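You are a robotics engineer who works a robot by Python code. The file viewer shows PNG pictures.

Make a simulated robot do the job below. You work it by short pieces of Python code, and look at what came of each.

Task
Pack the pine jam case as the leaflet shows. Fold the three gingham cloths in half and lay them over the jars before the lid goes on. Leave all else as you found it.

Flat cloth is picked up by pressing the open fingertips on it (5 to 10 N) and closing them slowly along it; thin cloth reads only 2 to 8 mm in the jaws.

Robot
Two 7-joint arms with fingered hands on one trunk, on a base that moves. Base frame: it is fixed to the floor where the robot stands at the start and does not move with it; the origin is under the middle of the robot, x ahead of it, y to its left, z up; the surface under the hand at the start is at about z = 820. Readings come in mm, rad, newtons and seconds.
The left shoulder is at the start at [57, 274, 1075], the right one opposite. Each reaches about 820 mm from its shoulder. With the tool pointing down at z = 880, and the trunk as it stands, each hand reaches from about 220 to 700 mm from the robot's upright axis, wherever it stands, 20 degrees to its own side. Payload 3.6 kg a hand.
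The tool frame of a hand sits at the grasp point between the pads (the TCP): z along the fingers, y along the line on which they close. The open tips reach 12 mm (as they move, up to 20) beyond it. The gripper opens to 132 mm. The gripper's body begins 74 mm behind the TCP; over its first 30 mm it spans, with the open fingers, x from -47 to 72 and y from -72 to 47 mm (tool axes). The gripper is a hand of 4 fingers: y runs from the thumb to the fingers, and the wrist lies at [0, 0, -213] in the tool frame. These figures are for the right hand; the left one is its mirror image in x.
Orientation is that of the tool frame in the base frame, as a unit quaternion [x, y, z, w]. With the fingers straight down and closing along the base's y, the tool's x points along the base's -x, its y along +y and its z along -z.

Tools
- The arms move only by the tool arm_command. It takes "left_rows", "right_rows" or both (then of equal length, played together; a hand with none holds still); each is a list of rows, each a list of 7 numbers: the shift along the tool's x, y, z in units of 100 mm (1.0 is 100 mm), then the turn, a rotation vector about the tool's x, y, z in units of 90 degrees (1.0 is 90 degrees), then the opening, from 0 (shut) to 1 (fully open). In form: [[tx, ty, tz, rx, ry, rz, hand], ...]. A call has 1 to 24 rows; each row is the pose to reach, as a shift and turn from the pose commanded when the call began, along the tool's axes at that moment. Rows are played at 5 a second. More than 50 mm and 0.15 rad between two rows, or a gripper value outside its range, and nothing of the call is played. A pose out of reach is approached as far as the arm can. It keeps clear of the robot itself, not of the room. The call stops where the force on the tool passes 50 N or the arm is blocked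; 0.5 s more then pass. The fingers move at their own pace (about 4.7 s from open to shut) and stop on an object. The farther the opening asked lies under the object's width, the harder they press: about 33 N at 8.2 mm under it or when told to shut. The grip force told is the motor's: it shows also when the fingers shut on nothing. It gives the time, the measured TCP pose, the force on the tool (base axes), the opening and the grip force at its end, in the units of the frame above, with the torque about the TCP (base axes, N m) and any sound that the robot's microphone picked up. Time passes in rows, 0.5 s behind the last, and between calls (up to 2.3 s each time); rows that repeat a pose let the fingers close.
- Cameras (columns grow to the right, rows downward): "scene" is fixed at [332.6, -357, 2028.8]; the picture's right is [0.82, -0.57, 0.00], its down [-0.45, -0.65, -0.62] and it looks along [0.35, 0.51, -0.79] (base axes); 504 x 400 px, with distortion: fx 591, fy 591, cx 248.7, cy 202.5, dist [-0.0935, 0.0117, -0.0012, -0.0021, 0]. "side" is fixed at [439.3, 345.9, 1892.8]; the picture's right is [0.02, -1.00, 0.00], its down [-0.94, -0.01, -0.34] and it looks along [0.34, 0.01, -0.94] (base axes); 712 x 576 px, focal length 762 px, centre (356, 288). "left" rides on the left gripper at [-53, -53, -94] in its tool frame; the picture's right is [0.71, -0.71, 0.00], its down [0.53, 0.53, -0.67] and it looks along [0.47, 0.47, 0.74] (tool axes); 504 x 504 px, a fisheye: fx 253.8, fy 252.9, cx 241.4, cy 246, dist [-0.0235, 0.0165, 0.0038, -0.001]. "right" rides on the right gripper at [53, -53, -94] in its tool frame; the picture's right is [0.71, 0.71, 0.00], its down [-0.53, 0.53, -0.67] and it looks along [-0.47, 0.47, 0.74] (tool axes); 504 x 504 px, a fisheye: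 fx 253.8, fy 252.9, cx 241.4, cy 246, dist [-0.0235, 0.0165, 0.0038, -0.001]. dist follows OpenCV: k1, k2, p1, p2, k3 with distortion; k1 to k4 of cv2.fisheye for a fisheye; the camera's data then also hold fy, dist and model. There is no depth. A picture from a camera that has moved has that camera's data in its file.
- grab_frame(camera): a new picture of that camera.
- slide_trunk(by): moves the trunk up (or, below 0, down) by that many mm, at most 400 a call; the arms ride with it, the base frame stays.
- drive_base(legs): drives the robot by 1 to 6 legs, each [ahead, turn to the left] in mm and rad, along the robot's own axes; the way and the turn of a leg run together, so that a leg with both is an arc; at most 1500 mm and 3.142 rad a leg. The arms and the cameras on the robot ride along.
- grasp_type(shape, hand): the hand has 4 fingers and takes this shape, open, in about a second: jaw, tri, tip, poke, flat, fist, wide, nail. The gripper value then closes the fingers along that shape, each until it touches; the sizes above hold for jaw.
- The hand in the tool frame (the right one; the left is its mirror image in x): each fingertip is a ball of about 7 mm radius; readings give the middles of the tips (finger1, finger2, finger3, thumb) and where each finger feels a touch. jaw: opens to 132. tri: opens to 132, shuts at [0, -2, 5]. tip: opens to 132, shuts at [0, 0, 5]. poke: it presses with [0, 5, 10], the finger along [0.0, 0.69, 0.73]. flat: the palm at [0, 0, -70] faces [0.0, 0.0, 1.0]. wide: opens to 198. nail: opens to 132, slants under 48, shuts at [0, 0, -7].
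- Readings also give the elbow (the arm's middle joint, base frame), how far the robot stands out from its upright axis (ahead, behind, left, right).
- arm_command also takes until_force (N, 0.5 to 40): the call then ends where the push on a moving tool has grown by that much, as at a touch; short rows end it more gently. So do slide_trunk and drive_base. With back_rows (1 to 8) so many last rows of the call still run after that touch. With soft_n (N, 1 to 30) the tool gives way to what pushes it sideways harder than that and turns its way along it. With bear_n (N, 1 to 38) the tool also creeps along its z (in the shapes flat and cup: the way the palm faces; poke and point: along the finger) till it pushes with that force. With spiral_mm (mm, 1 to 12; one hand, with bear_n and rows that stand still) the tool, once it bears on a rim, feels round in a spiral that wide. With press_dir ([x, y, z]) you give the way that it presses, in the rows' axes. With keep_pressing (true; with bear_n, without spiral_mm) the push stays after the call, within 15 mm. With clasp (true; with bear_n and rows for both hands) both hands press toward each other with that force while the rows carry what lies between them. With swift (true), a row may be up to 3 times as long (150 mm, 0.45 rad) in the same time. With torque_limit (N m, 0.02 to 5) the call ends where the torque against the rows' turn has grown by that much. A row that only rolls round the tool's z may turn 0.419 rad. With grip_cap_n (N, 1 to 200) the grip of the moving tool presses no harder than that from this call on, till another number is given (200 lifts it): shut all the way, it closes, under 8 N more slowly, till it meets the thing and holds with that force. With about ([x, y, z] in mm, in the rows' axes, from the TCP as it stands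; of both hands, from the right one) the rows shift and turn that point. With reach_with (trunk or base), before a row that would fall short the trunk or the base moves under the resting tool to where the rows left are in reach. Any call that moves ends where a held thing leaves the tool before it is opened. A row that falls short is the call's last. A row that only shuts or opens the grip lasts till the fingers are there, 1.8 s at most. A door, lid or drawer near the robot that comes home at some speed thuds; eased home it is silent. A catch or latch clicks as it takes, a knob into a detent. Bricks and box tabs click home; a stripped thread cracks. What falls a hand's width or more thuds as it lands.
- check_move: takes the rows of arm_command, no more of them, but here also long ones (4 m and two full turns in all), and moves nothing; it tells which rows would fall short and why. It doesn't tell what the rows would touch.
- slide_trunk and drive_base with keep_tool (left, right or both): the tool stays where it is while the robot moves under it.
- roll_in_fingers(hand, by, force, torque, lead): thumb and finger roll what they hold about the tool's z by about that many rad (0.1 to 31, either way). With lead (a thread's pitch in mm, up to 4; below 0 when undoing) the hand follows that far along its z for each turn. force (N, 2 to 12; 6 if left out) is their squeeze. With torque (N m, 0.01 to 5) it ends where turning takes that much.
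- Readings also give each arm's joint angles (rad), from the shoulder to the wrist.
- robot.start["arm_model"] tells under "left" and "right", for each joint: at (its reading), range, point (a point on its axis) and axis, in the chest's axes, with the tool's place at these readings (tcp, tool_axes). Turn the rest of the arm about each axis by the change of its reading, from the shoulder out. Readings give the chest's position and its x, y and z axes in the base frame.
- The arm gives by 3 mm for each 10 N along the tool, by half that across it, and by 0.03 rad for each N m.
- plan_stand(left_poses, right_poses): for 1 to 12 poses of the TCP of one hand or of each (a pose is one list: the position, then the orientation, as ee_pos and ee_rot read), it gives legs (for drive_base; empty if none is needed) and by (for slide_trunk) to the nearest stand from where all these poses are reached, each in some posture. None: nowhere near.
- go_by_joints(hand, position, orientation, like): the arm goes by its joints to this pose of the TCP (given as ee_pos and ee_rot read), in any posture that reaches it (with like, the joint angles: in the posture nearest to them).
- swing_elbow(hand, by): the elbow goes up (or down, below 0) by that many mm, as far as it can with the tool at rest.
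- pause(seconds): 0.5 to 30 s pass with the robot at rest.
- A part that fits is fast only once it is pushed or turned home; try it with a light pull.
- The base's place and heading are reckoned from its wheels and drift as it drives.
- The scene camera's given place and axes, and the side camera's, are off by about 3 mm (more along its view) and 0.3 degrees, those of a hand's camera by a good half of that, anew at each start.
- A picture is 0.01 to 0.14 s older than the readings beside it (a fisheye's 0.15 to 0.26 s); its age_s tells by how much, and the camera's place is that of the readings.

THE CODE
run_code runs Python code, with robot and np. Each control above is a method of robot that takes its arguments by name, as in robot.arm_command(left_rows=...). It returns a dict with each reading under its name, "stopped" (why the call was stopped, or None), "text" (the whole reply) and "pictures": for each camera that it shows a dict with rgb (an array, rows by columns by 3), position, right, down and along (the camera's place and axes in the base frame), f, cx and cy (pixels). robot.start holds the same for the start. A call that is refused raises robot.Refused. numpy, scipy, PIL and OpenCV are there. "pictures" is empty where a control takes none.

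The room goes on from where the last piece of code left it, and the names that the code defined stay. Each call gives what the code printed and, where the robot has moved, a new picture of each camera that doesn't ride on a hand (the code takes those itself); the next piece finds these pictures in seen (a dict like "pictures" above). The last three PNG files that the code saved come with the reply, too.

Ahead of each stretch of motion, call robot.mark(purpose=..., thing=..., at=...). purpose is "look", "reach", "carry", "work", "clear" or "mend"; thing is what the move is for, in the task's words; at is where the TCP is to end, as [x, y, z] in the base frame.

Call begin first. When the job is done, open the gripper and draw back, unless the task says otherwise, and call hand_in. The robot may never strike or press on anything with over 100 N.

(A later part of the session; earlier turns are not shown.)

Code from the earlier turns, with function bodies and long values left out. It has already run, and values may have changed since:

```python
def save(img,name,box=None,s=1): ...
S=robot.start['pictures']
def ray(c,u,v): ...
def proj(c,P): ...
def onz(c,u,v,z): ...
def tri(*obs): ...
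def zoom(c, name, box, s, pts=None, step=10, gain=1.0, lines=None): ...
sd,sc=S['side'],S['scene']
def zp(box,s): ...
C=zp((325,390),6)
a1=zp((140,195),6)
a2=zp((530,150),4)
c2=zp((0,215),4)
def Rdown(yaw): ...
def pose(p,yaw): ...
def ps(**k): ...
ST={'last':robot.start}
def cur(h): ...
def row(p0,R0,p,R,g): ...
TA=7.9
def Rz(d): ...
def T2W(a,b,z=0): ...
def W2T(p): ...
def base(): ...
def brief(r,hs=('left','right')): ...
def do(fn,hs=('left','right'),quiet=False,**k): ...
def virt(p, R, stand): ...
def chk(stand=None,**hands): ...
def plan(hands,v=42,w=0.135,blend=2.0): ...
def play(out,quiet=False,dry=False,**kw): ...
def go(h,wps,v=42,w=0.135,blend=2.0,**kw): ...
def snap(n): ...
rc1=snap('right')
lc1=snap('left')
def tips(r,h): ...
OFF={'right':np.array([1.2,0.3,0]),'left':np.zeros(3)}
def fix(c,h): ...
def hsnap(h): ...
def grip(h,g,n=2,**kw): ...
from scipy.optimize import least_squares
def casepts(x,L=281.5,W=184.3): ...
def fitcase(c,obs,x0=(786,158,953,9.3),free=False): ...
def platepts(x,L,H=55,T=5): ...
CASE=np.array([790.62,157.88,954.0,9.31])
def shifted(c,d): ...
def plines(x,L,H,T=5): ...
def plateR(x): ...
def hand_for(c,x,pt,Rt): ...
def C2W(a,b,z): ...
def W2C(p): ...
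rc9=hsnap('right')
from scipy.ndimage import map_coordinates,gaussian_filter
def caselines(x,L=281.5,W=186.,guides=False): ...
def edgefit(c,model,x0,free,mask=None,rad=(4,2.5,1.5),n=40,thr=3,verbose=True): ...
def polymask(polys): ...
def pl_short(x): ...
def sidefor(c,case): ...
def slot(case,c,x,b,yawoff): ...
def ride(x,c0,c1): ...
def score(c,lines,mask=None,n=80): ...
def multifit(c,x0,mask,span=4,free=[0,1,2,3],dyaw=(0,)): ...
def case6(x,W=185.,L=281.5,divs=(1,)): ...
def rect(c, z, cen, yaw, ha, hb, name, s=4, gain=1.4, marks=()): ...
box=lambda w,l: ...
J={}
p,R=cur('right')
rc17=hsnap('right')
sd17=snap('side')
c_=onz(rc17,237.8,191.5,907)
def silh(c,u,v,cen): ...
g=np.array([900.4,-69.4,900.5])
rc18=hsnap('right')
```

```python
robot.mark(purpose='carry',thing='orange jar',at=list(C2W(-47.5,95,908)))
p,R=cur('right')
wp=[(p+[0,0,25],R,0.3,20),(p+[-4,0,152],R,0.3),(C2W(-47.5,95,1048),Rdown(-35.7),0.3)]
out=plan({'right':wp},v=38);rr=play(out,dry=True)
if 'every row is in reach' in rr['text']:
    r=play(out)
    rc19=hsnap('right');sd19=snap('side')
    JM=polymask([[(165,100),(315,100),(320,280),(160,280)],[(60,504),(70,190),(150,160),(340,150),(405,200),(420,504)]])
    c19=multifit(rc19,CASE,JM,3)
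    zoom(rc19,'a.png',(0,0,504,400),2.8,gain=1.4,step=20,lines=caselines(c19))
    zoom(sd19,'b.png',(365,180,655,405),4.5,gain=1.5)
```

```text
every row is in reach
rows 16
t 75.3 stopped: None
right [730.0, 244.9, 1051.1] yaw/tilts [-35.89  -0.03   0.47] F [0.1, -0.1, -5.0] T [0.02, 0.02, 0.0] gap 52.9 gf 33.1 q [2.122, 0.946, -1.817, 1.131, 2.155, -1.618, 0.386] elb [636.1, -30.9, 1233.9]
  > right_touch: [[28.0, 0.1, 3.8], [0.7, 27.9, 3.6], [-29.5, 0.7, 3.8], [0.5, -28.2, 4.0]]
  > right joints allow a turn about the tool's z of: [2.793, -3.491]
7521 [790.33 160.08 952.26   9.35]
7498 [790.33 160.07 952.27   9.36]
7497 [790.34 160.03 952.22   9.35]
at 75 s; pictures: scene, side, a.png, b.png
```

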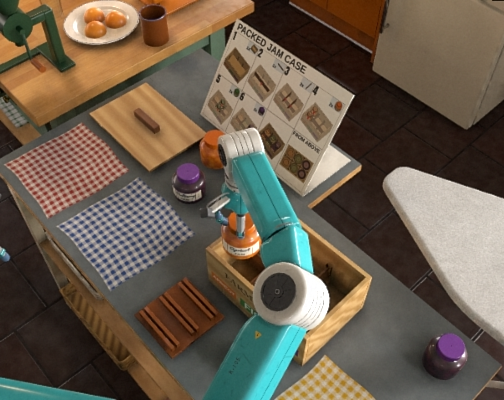

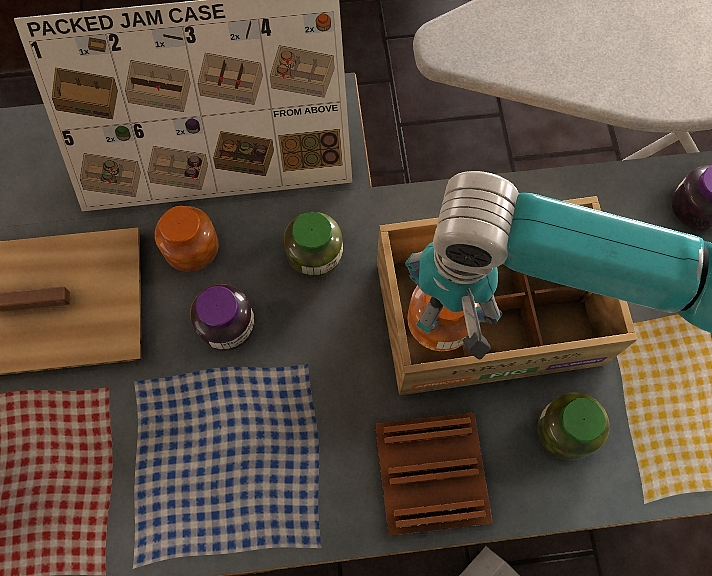

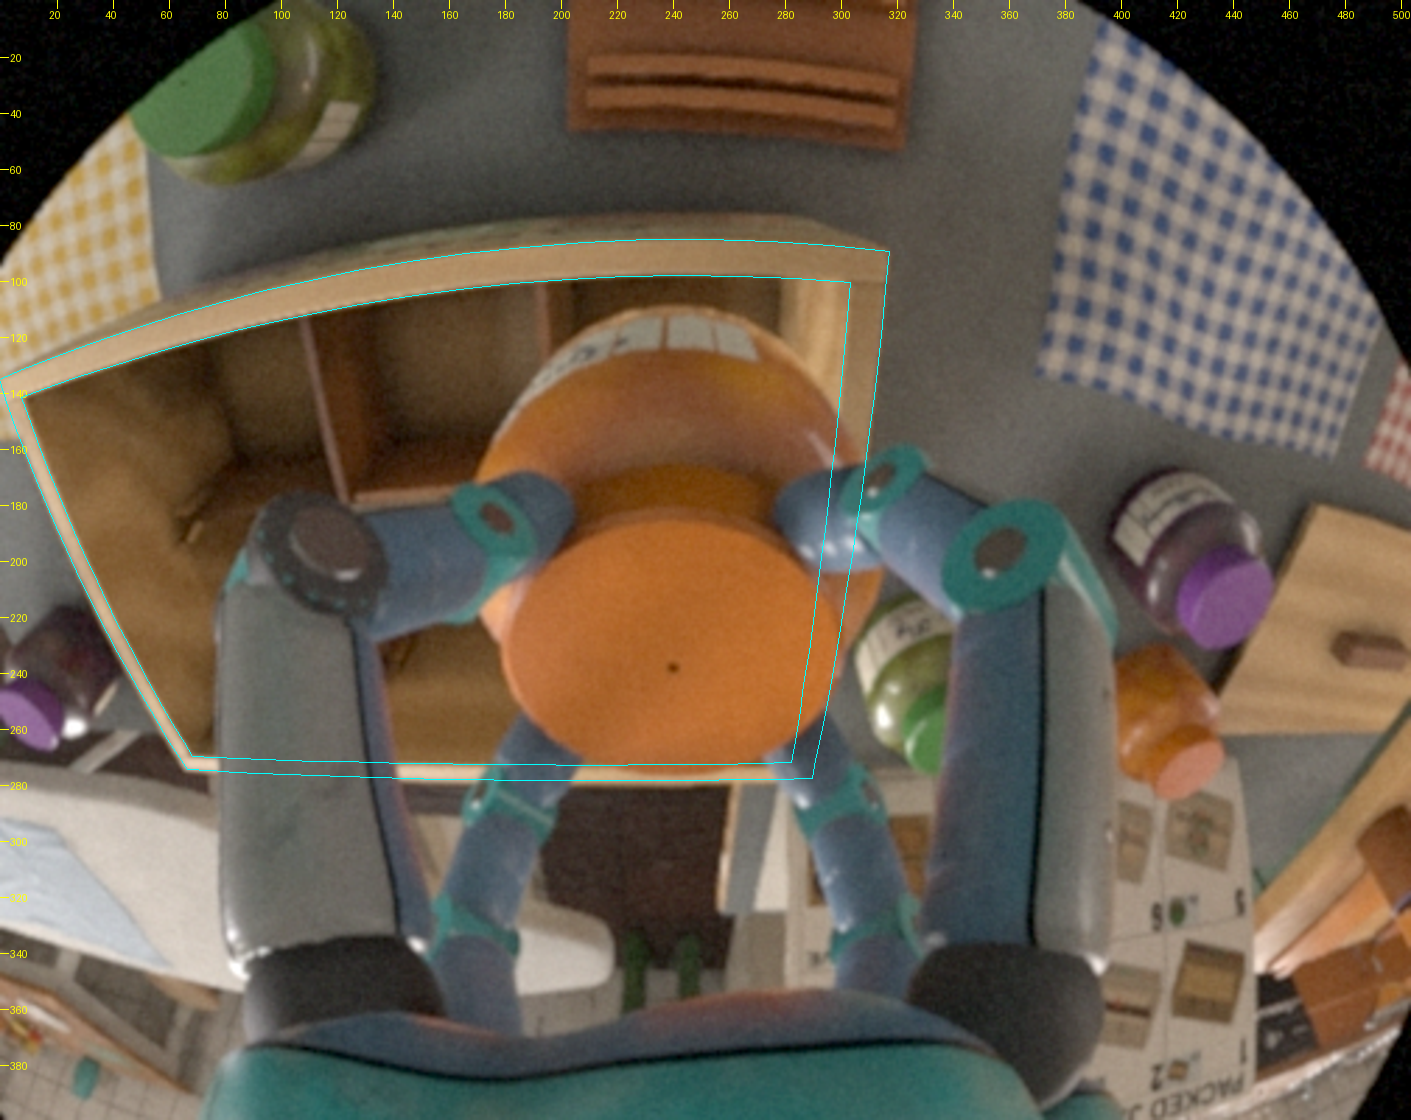

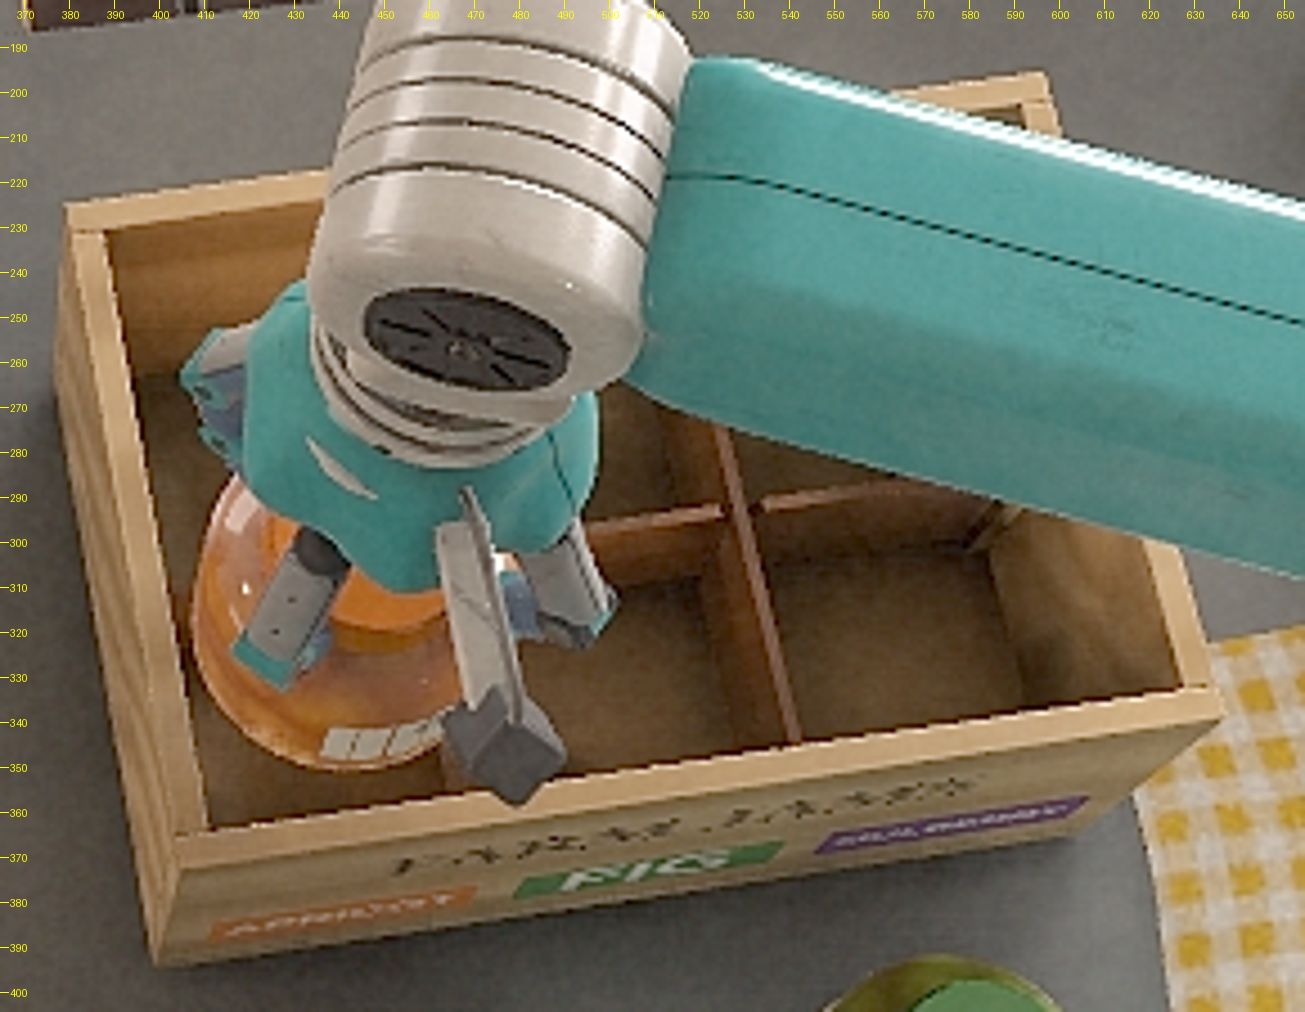

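```python
def cell(case,a,b,z):
    p=Rz(case[3]).apply([a,b,0])+case[:3];p[2]=z;return p
def capoff(c,u,v):
    p,R=c['tcp'];q=onz(c,u,v,p[2]+4.6)-p;q[2]=0;return q
off=capoff(rc19,239.8,237.8);print(off)
t=lambda z:cell(c19,-47.3,94.8,z)-off
print(t(0))
Rj=Rdown(-35.65)
r=go('right',[(t(1040),Rj,0.3,10),(t(922),Rj,0.3,10),(t(900),Rj,0.3,3)],blend=1.5,until_force=6)
rc20=hsnap('right');zoom(rc20,'a.png',(0,0,504,400),2.8,gain=1.5,step=20)
```

```text
[-0.51 -0.31  0.  ]
[728.76 246.25   0.  ]
rows 22
t 82.3 stopped: stopped in row 21 (right hand): the force on the tool changed by as much as was asked; the commanded pose now lies on the row's line, as far along as the tool got
right [728.5, 243.9, 908.1] yaw/tilts [-35.75  -0.11  -0.04] F [0.7, -1.7, -3.3] T [0.08, -0.02, 0.01] gap 52.6 gf 32.6 q [1.922, 0.963, -1.868, 1.353, 2.049, -1.318, 0.487] elb [663.1, -33.0, 1182.0]
  > right_touch: [[27.5, 0.3, 4.3], [-0.3, 28.7, 3.7], [-29.2, 0.1, 4.4], [-0.4, -27.1, 3.8]]
  > right joints allow a turn about the tool's z of: [2.793, -3.491]
  > stopped in row 21 (right hand): the force on the tool changed by as much as was asked; the commanded pose now lies on the row's line, as far along as the tool got
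at 82 s; pictures: scene, side, a.png
```

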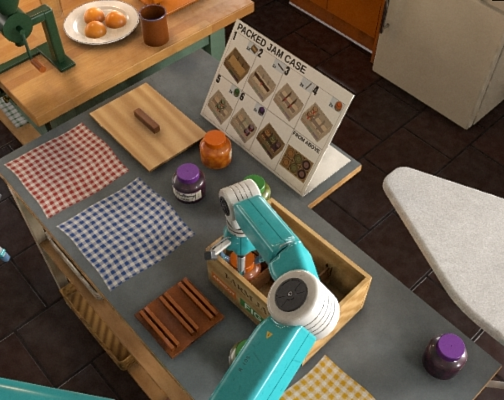

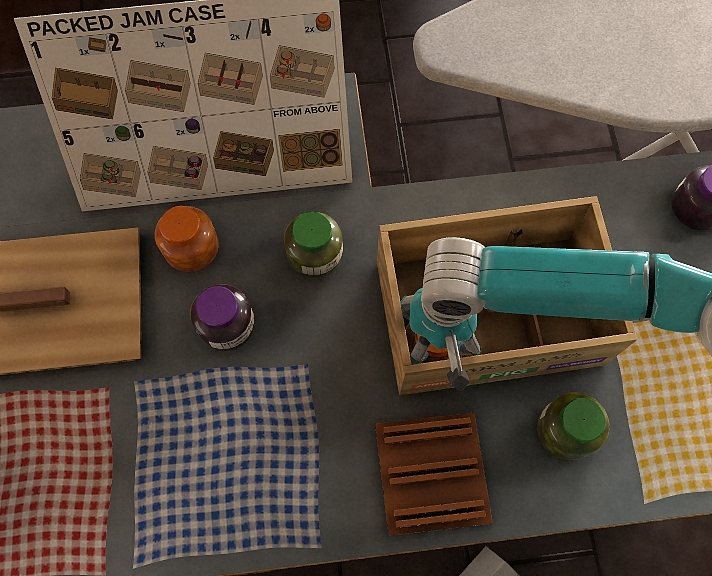

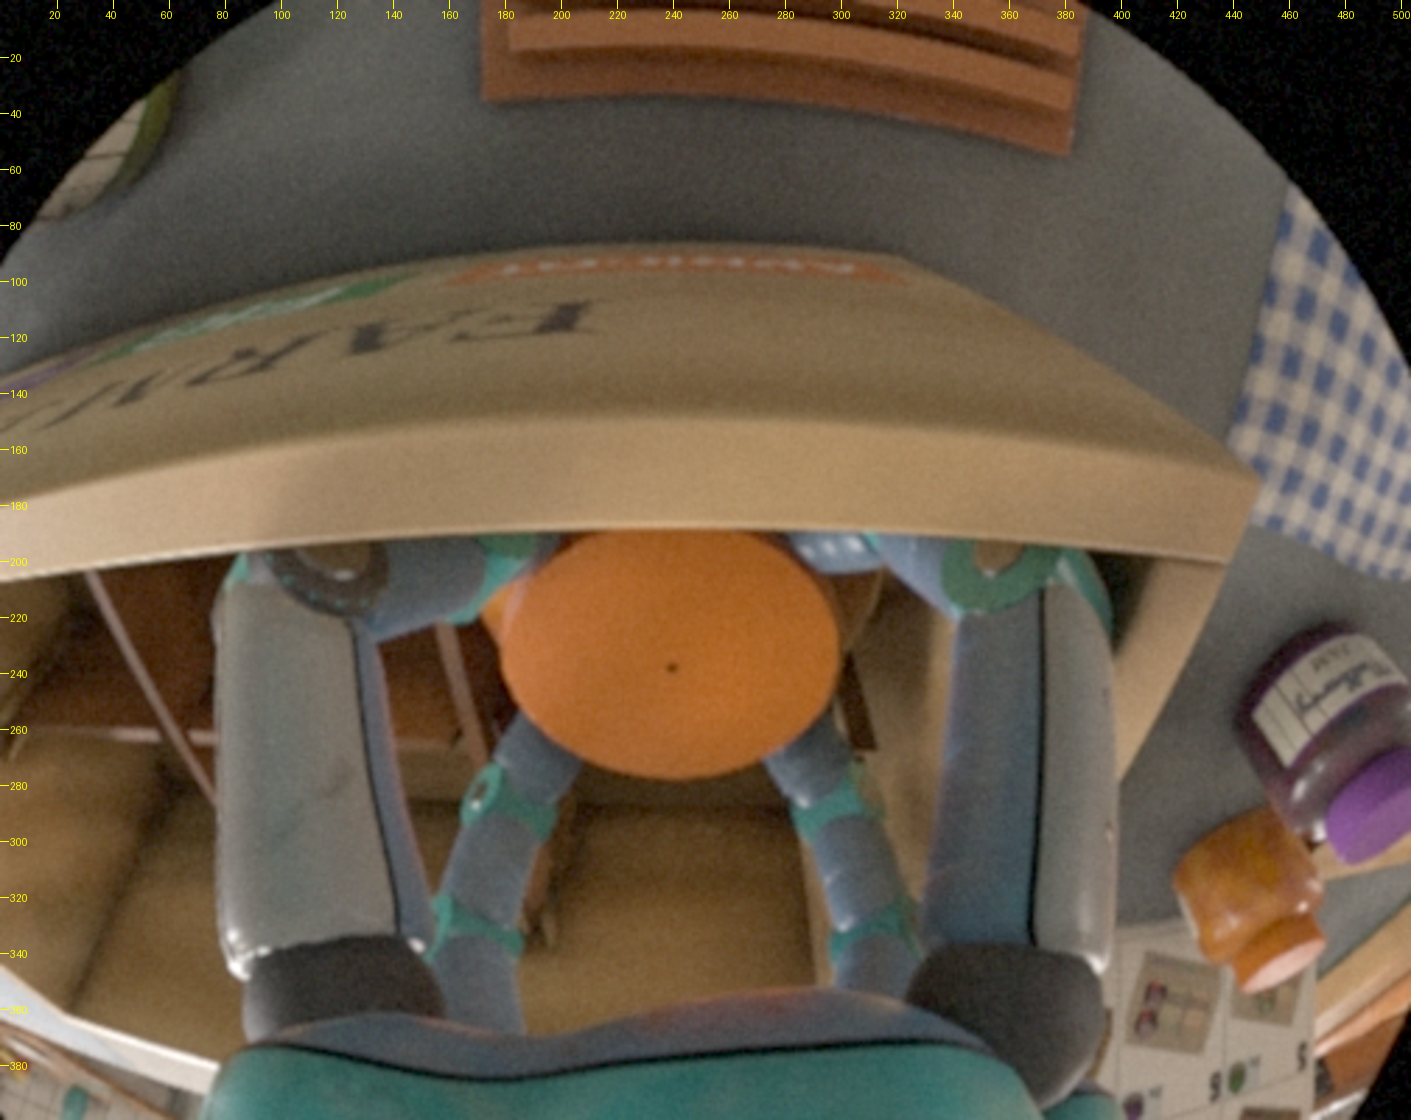

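```python
robot.mark(purpose='clear',thing='orange jar',at=list(C2W(-120,60,1030)))
r=grip('right',0.48,1,quiet=True)
p,R=cur('right')
r=go('right',[(p+[0,0,30],R,0.48,22),(p+[0,0,85],R,0.48),(p+[-90,-40,135],Rdown(-15),0.6)],v=40)
def TS(a,b,h):
    p=T2W(a,b);return (p[0],p[1],h+TA)
J['P2']=np.array([969,-175.5,904.5])
for n in J: J[n][2]=904.5
def jarpath(j,a,b,y0,y1):
    g=J[j]
    return [(g+[0,0,60],Rdown(y0),.6),(g+[0,0,-4],Rdown(y0),.6),(g+[0,0,100],Rdown(y0),.6),((g+C2W(a,b,0)*[1,1,0])/2*[1,1,0]+[0,0,1048],Rdown(y1),.6),(C2W(a,b,1048),Rdown(y1),.6),(C2W(a,b,908),Rdown(y1),.6),(C2W(a,b,1000),Rdown(y1),.6)]
for st in [(145,430,60),(145,390,70)]:
    print('R',st)
    chk(TS(*st),right=jarpath('O1',47.5,95,54,54)+jarpath('G1',47.5,0,54,54))
    chk(TS(*st),right=jarpath('G2',-47.5,0,-36,-36)+jarpath('P1',-47.5,-95,54,-36))
for st in [(145,310,-60),(145,350,-70)]:
    print('L',st)
    chk(TS(*st),left=jarpath('O1',47.5,95,-36,-36)+jarpath('G1',47.5,0,-36,-36))
    chk(TS(*st),left=jarpath('G2',-47.5,0,-36,-36)+jarpath('P1',-47.5,-95,-36,-36))
```

```text
right [[35.6, 0.2, 4.5], [0.4, 34.1, 4.1], [-37.2, -0.9, 4.3], [-0.3, -36.5, 5.1]]
rows 8
t 86.0 stopped: None
right [638.1, 204.8, 1043.3] yaw/tilts [-14.95   0.04  -0.34] F [0.0, 0.2, -0.5] T [-0.01, 0.0, 0.0] gap 77.6 gf 0.1 q [2.166, 1.117, -1.714, 1.632, 2.14, -1.564, 0.365] elb [642.9, -84.1, 1246.0]
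  > right joints allow a turn about the tool's z of: [2.967, -3.491]
R (145, 430, 60)
every row is in reach
right hand would fall short: row 1, 2, 3, 4, 5, 6, 7, 8, 12, 13, 14 (row 1: joint 2, 4 at its end (1 is at the shoulder); short by 390.0 mm and 0.401 rad; another posture of the arm reaches the last pose; with reach_with the robot looks for a place from which the rows are in reach)
R (145, 390, 70)
right hand would fall short: row 5, 6, 7, 8, 12, 13, 14 (row 5: joint 2, 6 at its end (1 is at the shoulder); short by 28.0 mm and 0.0 rad; another posture of the arm reaches the last pose; with reach_with the robot looks for a place from which the rows are in reach)
right hand would fall short: row 1, 2, 3, 4, 5, 6, 7, 8, 11, 12, 13, 14 (row 1: joint 2, 4 at its end (1 is at the shoulder); short by 488.0 mm and 0.576 rad; another posture of the arm reaches the last pose; with reach_with the robot looks for a place from which the rows are in reach)
L (145, 310, -60)
every row is in reach
every row is in reach
L (145, 350, -70)
every row is in reach
every row is in reach
at 86 s; pictures: scene, side
```

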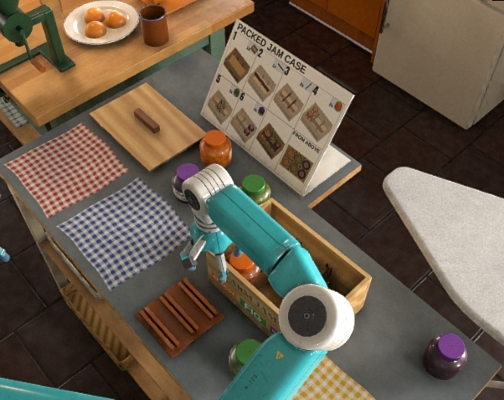

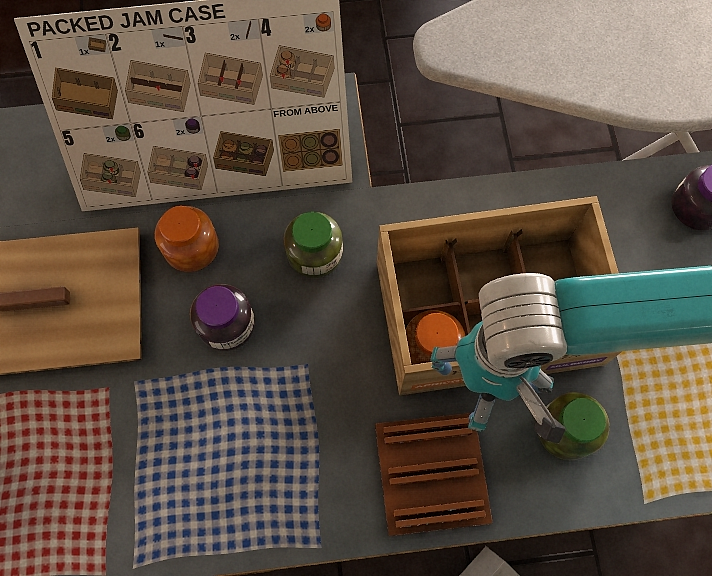

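```python
print(ST['last']['stands out'],base(),W2T([*base()[:2],0]))
p,e=tri((S['left'],745/2.5,722/2.5),(rc1,885/2,415/2),(rc9,1225/2.8,718/2.8),(lc1,177,256));print('shelf corner',W2T(p),e)
p,e=tri((rc9,1325/2.8,818/2.8),(lc1,175,318));print('upper shelf corner',W2T(p),e)
lc=snap('left');zoom(lc,'a.png',(130,190,400,370),5,gain=1.4)
for z in (0,): print(W2T(onz(lc,327,220,0)),W2T(onz(lc,341,219,0)))
```

```text
[530.0, 250.0, 560.0, 510.0] [145.5  28.    0.8] [147.97   7.74   0.  ]
shelf corner [-518.15  896.76  204.68] [13.16  6.75  4.27 14.61]
upper shelf corner [-608.17  879.78  530.29] [6.76 6.76]
[-517.6    46.49    0.  ] [-518.93  -42.11    0.  ]
at 86 s; pictures: a.png
```

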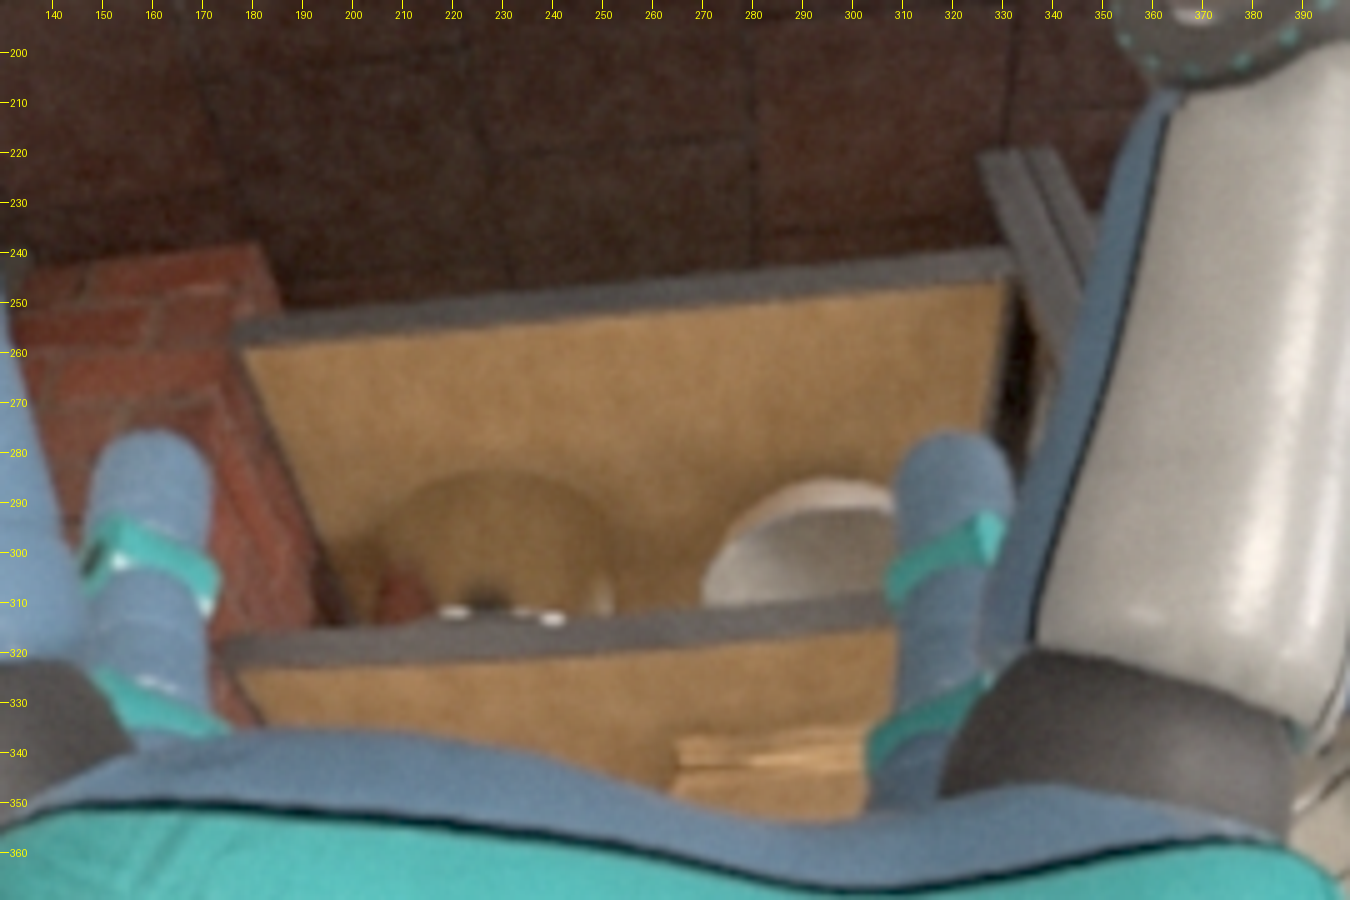

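```python
def tbase():
    b=base();q=W2T([b[0],b[1],0]);return np.array([q[0],q[1],np.degrees(b[2])-TA])
robot.mark(purpose='reach',thing='second orange jar',at=[J['O1'][0],J['O1'][1],900])
r=do(robot.drive_base,legs=[[-70,np.radians(-132)]]);print(tbase(),r['stands out'])
```

```text
t 92.6 stopped: None
left [447.6, -334.8, 1053.7] yaw/tilts [-89.68  -0.16   0.49] F [-1.5, -1.3, -0.3] T [0.14, -0.17, -0.01] gap 132.0 gf 0.0 q [1.981, 1.309, -1.333, 1.939, -1.038, 1.719, -0.483] elb [685.9, -177.0, 1213.1]
right [-32.9, -419.9, 1041.4] yaw/tilts [-150.2     0.06    0.22] F [-1.3, 0.7, 0.1] T [-0.1, -0.13, 0.02] gap 77.7 gf 0.1 q [2.18, 1.126, -1.74, 1.637, 2.145, -1.55, 0.354] elb [-236.9, -213.1, 1247.8]
[203.09  27.35 -97.22] [530.0, 250.0, 560.0, 510.0]
at 93 s; pictures: scene, side
```

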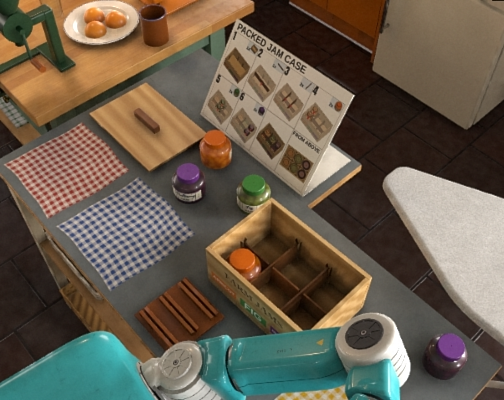

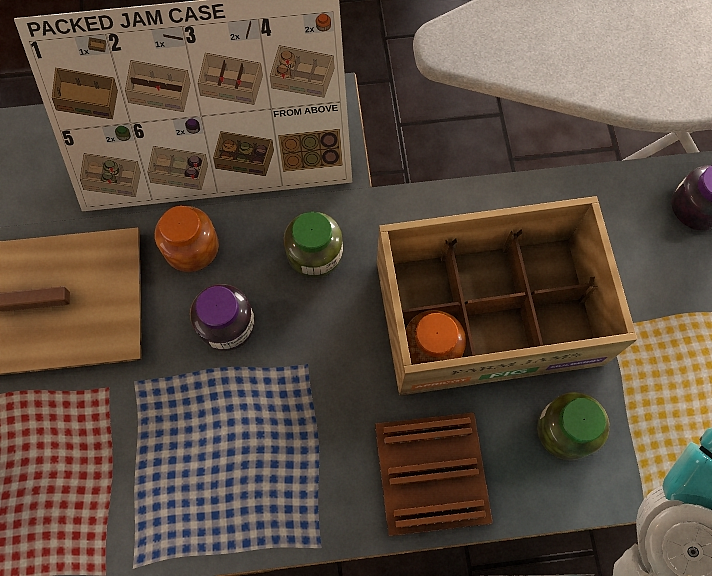

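```python
def simlegs(s,legs,d=43,verbose=True):
    a,b,h=s[0],s[1],np.radians(s[2]);mx=-1e9;mn=1e9
    for L,t in legs:
        a0,b0,h0=a,b,h
        for u in np.linspace(0,1,60):
            h=h0+t*u
            if abs(t)>1e-6: a=a0+L/t*(np.sin(h)-np.sin(h0));b=b0-L/t*(np.cos(h)-np.cos(h0))
            else: a=a0+L*u*np.cos(h);b=b0+L*u*np.sin(h)
            a+=d*t*u*np.sin(h);b-=d*t*u*np.cos(h)
            mx=max(mx,max(a+x*np.cos(h)-y*np.sin(h) for x in (260,-250) for y in (218,-218)));mn=min(mn,a)
    if verbose: print('end',np.array([a,b,np.degrees(h)]),'max corner',round(mx),'min a',round(mn))
    return np.array([a,b,np.degrees(h)]),mx
simlegs((0.5,-1.6,-7.9),[[138,.8]]);simlegs((148,7.7,38),[[-70,np.radians(-135)]])
legs=[[-330,np.radians(24)]];simlegs(tbase(),legs)
r=do(robot.drive_base,legs=legs);print(tbase(),r['stands out'])
lc2=hsnap('left');zoom(lc2,'a.png',(0,0,504,400),2.8,gain=1.4,step=20,pts=np.r_[[J['G2']],tips(r,'left')],lines=caselines(CASE))
```

```text
end [151.41   6.08  37.94] max corner 490 min a 0
end [200.78  22.38 -97.  ] max corner 492 min a 130
end [158.57 348.6  -73.22] max corner 451 min a 159
t 95.3 stopped: None
left [507.5, 118.7, 1054.6] yaw/tilts [-65.41   0.07   0.32] F [-0.2, -0.2, 0.2] T [0.04, -0.05, -0.01] gap 132.0 gf 0.1 q [1.979, 1.309, -1.332, 1.939, -1.038, 1.719, -0.482] elb [661.1, 357.1, 1213.0]
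right [103.7, -154.9, 1043.0] yaw/tilts [-126.      0.26   -0.  ] F [-0.2, 0.2, 0.0] T [-0.02, -0.03, 0.0] gap 77.7 gf 0.1 q [2.178, 1.126, -1.737, 1.637, 2.143, -1.553, 0.356] elb [-166.9, -53.0, 1248.2]
[167.67 345.43 -72.87] [530.0, 260.0, 560.0, 510.0]
at 95 s; pictures: scene, side, a.png
```

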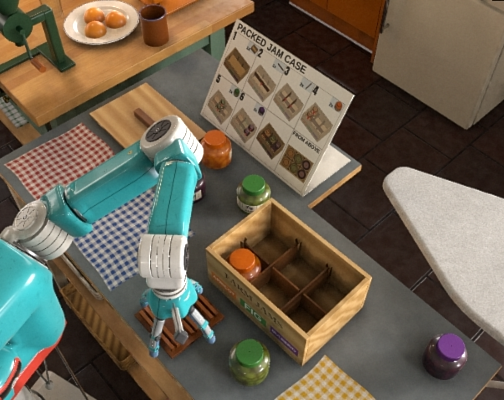

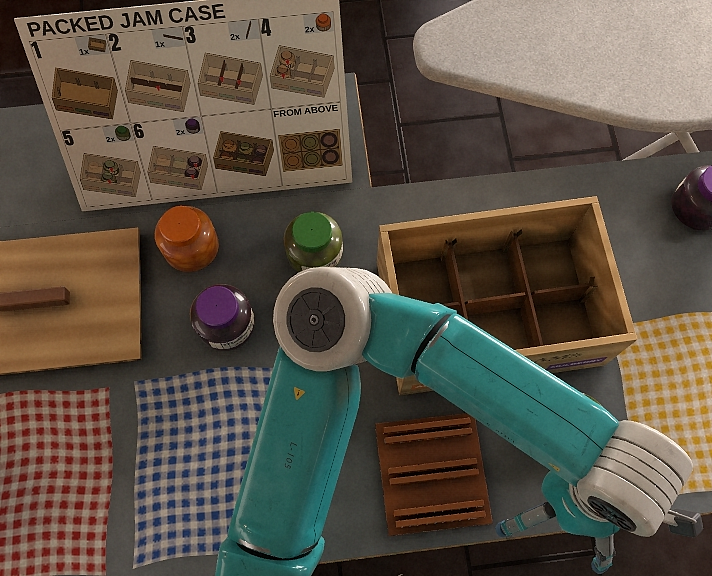

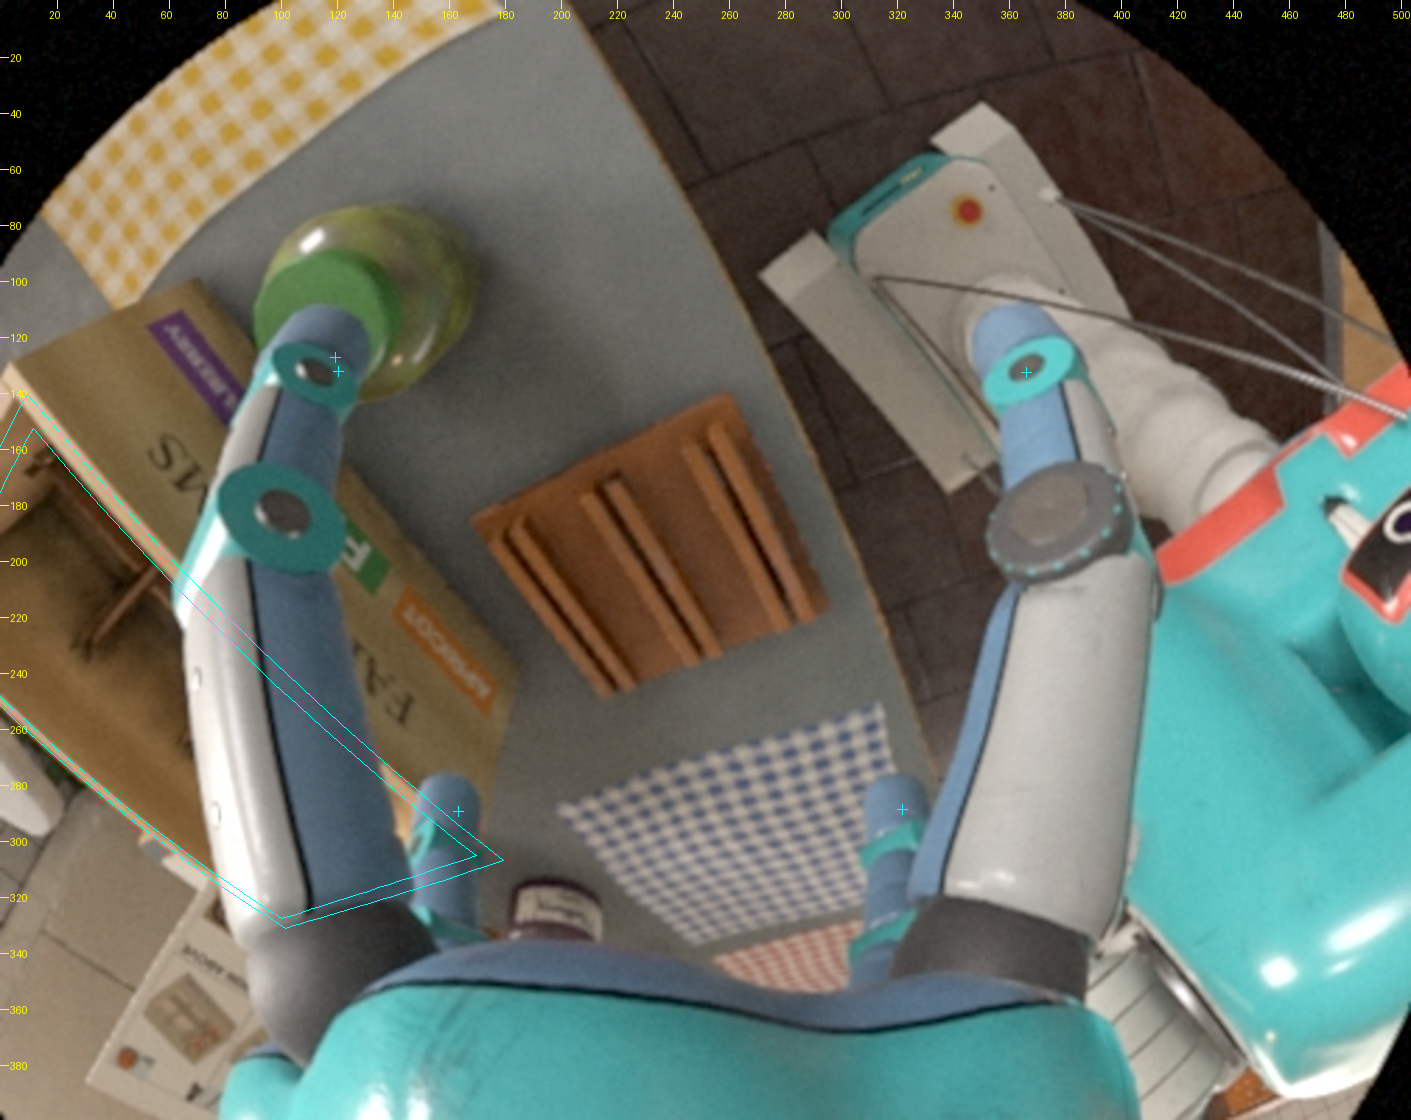

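```python
OFF['left']=np.array([1.6,0.5,0])
sdW=shifted(sd,np.array([-2.5,2.0,0]))
LM={'caseNR':casepts(CASE,281.5,185.5)['NR'],'caseNL':casepts(CASE,281.5,185.5)['NL'],'caseFL':casepts(CASE,281.5,185.5)['FL'],'caseFR':casepts(CASE,281.5,185.5)['FR']}
for k in ('NR','NL','FL','FR'): LM['caseb'+k]=LM['case'+k]*[1,1,0]+[0,0,820]
LM['rackNL']=onz(sdW,*C(388,873),828);LM['rackNR']=onz(sdW,*C(1005,797),828);LM['rackFL']=onz(sdW,*C(298,202),828);LM['rackFR']=onz(sdW,*C(893,127),828)
for n,q in [('bFR',(1233,596)),('bFL',(537,665)),('bNR',(1287,1331)),('bNL',(531,1415)),('rFR',(436,688))]: LM[n]=onz(sdW,*c2(*q),821)
DR=np.zeros(3)
def O(p,d=None):
    d=DR if d is None else d
    return Rz(d[2]).apply(np.array(p,float)-[790,158,0])+[790+d[0],158+d[1],0]
def Oinv(p): return Rz(-DR[2]).apply(np.array(p,float)-[790+DR[0],158+DR[1],0])+[790,158,0]
def locate(c,obs):
    global DR
    s_=least_squares(lambda d:np.concatenate([proj(c,O(LM[n],d))[0]-np.array(q) for n,q in obs.items()]),DR,loss='soft_l1')
    DR=s_.x;print('drift',DR,'res',s_.fun)
def caseO(): return np.r_[O(CASE[:3]),CASE[3]+DR[2]]
lc2=hsnap('left');z28=zp((0,0),2.8)
locate(lc2,{n:z28(*q) for n,q in dict(caseNR=(12,362),casebNR=(196,278),casebNL=(521,665),rackNR=(731,393),rackNL=(829,608),rackFL=(611,697),rackFR=(472,518),bNR=(881,703),bFR=(555,805)).items()})
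g=O(J['O1']);print(g)
for y in (-36,9,54,99):
    out=plan({'left':[((700,330,1050),Rdown((y-65)/2),0.8),(g+[-25,-30,120],Rdown(y),.62),(g+[0,0,42],Rdown(y),.62)]},v=42);print(y,len(out['left']));play(out,dry=True)
```

```text
drift [  1.07 -16.1   -0.91] res [-1.55 -0.17 -0.23 -0.9  -0.09  0.91  0.73  0.2   2.42 -0.14 -1.48  0.53
 -0.83  2.45  1.25 -0.57 -0.08  1.21]
[896.27 589.21 904.5 ]
-36 18
every row is in reach
9 18
every row is in reach
54 20
every row is in reach
99 26
every row is in reach
at 95 s; pictures: scene, side
```

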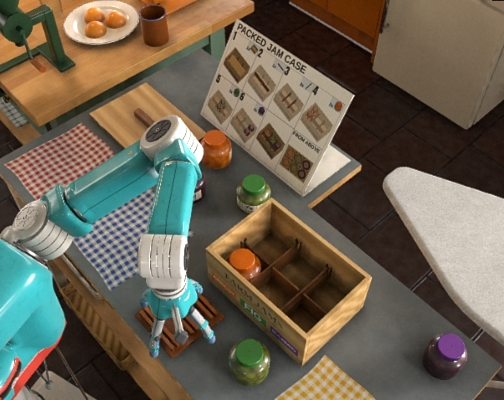

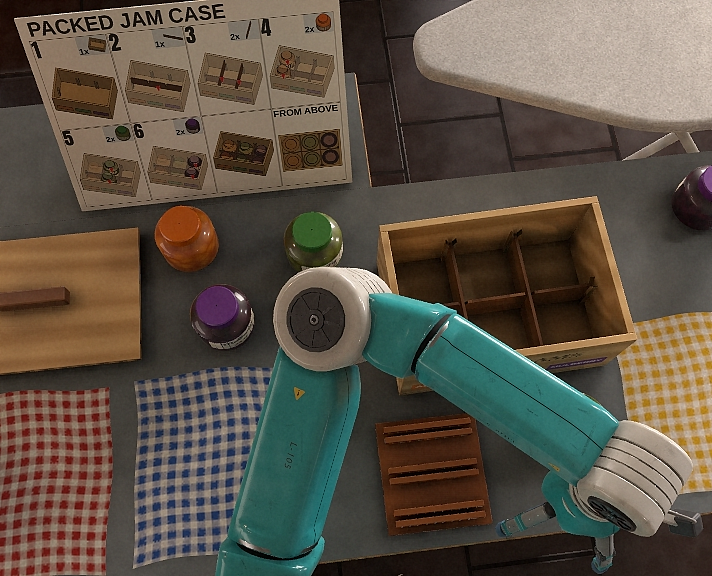

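```python
g=O(J['O1']);Ry=Rdown(-36.6)
robot.mark(purpose='reach',thing='second orange jar',at=[g[0],g[1],900])
r=go('left',[((700,330,1050),Rdown(-50),0.8),(g+[-25,-30,110],Ry,.64),(g+[0,0,42],Ry,.62,30)],v=42)
def findcap(c,guess,name='a.png',zc=None):
    # fit a 54.4 mm circle to the cap's top edge
    def model(x):
        th=np.linspace(0,2*np.pi,25);P_=np.c_[x[0]+27.2*np.cos(th),x[1]+27.2*np.sin(th),x[2]+0*th];return [(P_[i],P_[i+1]) for i in range(24)]
    q=proj(c,guess)[0];u,v=int(q[0]),int(q[1]);w=22
    gr=c['rgb'].astype(float).sum(2);d=gaussian_filter(gr,3.0)-gaussian_filter(gr,1.0)
    sub=d[v-w:v+w,u-w:u+w];k=np.unravel_index(sub.argmax(),sub.shape)
    yy,xx=np.mgrid[-2:3,-2:3];ww=np.maximum(d[v-w+k[0]-2:v-w+k[0]+3,u-w+k[1]-2:u-w+k[1]+3],0)
    du,dv=u-w+k[1]+(ww*xx).sum()/ww.sum(),v-w+k[0]+(ww*yy).sum()/ww.sum()
    p=onz(c,du,dv,guess[2] if zc is None else zc);print('dot',du,dv,p)
    x=edgefit(c,model,p,[0,1,2],n=3,rad=(3,2))
    p2=onz(c,du,dv,x[2]);print('dot at fitted z',p2)
    if name: zoom(c,name,(100,70,400,330),3.5,gain=1.3,pts=np.r_[[p2],tips(ST['last'],'left'),tips(ST['last'],'right')],lines=model(x))
    return p,p2
lc3=hsnap('left');p1,p2=findcap(lc3,g)
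```

```text
rows 19
t 100.1 stopped: None
left [895.9, 589.7, 947.9] yaw/tilts [-36.62   0.04  -0.11] F [-0.1, -0.3, -0.2] T [0.03, -0.03, 0.0] gap 82.5 gf 0.0 q [1.625, 2.295, -1.801, 1.143, -1.258, 1.574, -1.939] elb [610.8, 641.0, 1151.8]
  > left joints allow a turn about the tool's z of: [1.047, -5.061]
dot 238.09018426109222 181.32352514690746 [897.94 585.05 904.5 ]
fit [897.88 584.48 906.35] n 61 med 0.2644019101682214
dot at fitted z [898.06 584.11 906.35]
at 100 s; pictures: scene, side, a.png
```

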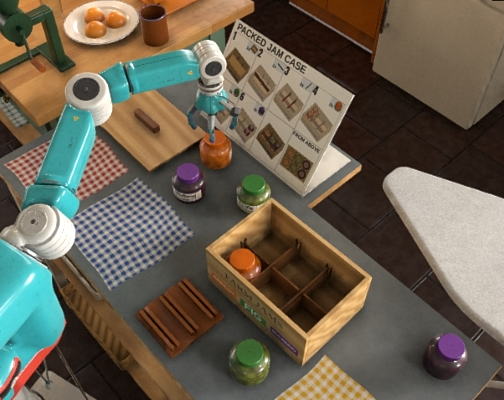

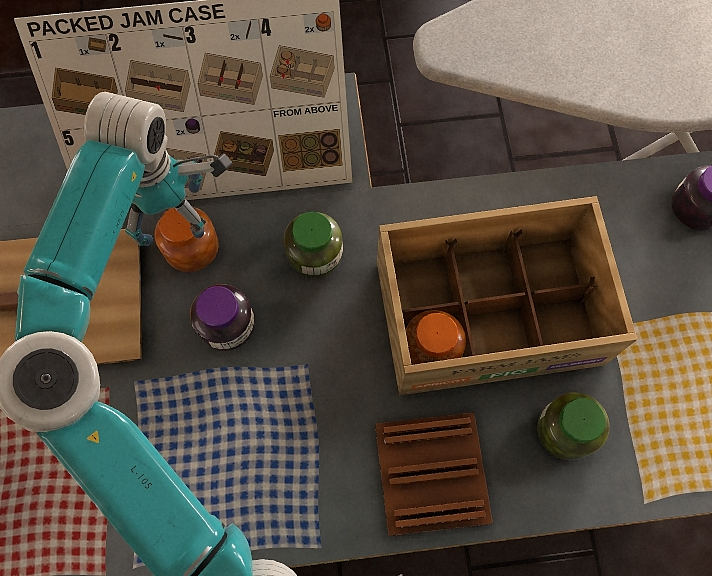

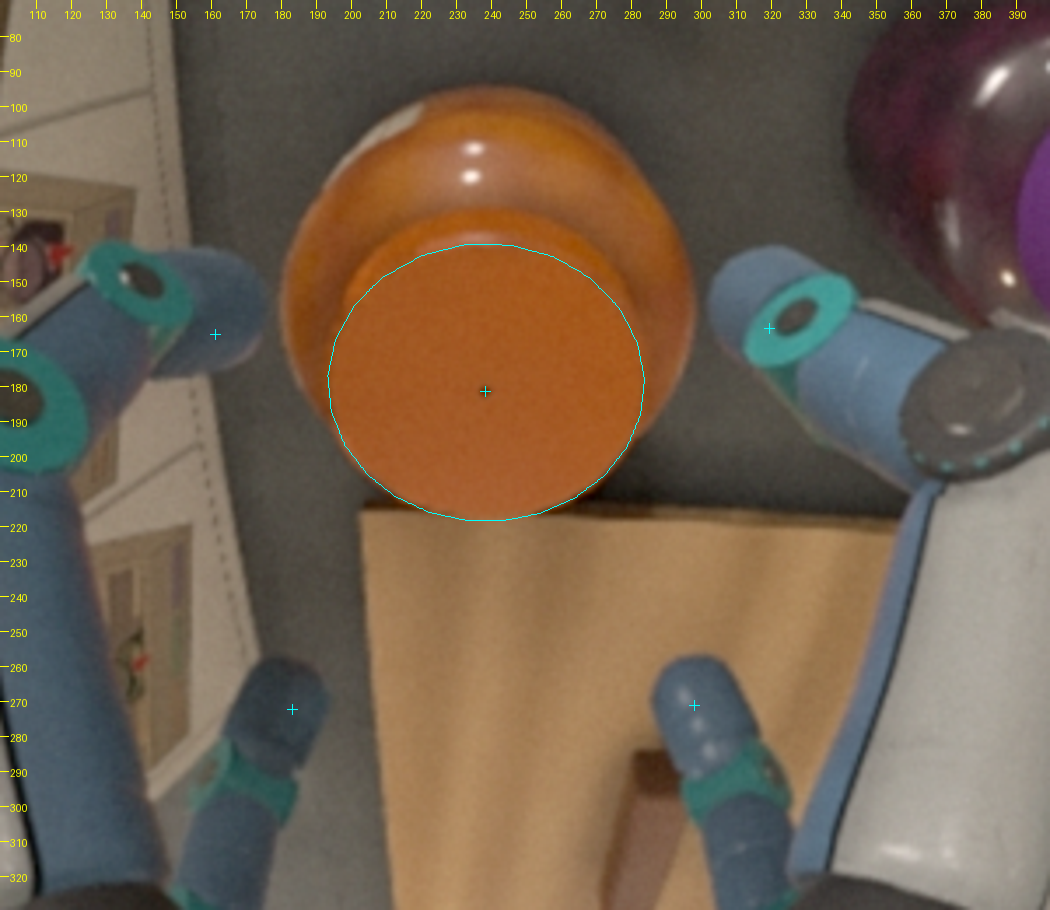

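```python
OFF['left']=np.array([2.0,2.0,0])
lc3=hsnap('left');p1,p2=findcap(lc3,g,name=None)
def takejar(h,gp,R):
    gp=np.array(gp,float)
    go(h,[(gp+[0,0,20],R,0.58),(gp,R,0.54)],v=18,quiet=True)
    r=grip(h,0.30,2)
    ok=48<r[h+'_finger_gap']<58 and len(r.get(h+'_touch',[]))>=3
    print('held',ok);return ok
def carryjar(h,a,b,yaw,zc=1050):
    p,R=cur(h);t=cell(caseO(),a,b,zc-3);d=t-p;d[2]=0
    wp=[(p+[0,0,25],R,0.3,20),(p+d/np.linalg.norm(d)*6+[0,0,zc-p[2]],R,0.3),(t,Rdown(yaw),0.3)]
    out=plan({h:wp},v=38);rr=play(out,dry=True)
    if 'every row is in reach' not in rr['text']: return None
    play(out)
    c=hsnap(h);cs=multifit(c,caseO(),JM,3)
    zoom(c,'a.png',(0,0,504,400),2.8,gain=1.4,step=20,lines=caselines(cs))
    return c,cs
if takejar('left',[p2[0],p2[1],p2[2]-4.5 if abs(p2[2]-905)<3 else 900.5],Ry):
    robot.mark(purpose='carry',thing='second orange jar',at=list(cell(caseO(),47.3,95,908)))
    res=carryjar('left',47.3,94.8,-36.6)
```

```text
dot 238.24590893630346 181.20864247238342 [897.25 586.52 904.5 ]
fit [897.32 585.49 907.35] n 55 med 0.268201944612274
dot at fitted z [897.42 585.07 907.35]
t 103.2 stopped: None
left [898.4, 584.3, 901.5] yaw/tilts [-36.72   0.18  -0.18] F [-0.5, -0.1, -1.3] T [0.03, -0.01, 0.0] gap 51.7 gf 33.1 q [1.67, 2.283, -1.969, 1.183, -1.222, 1.442, -1.925] elb [615.3, 639.9, 1143.9]
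  > left_mean force: [-0.33, 0.46, -0.14]
  > left_touch: [[-26.9, -0.1, 4.0], [-0.2, 29.2, 4.6], [29.2, -0.8, 4.0], [0.5, -26.1, 3.7]]
  > right_mean force: [-0.12, 0.19, 0.16]
  > left joints allow a turn about the tool's z of: [1.047, -5.061]
left [[-30.6, -0.3, 4.7], [0.3, 32.6, 4.5], [32.1, 0.3, 3.5], [-0.2, -30.2, 3.7]]
held True
every row is in reach
rows 16
t 107.6 stopped: None
left [824.8, 242.7, 1046.3] yaw/tilts [-36.62  -0.22  -0.07] F [-0.1, -0.1, -5.1] T [0.01, -0.03, 0.0] gap 51.7 gf 33.5 q [1.623, 1.721, -1.237, 1.33, -1.34, 1.881, -1.059] elb [686.1, 480.9, 1166.1]
  > left_touch: [[-27.0, 0.8, 3.9], [0.9, 30.2, 4.0], [29.6, -0.7, 3.8], [-0.3, -25.8, 4.2]]
  > left joints allow a turn about the tool's z of: [1.92, -4.014]
2847 [788.38 153.21 955.78   8.06]
2842 [789.42 145.83 955.75   8.04]
2839 [789.23 147.23 955.66   8.1 ]
at 108 s; pictures: scene, side, a.png
```

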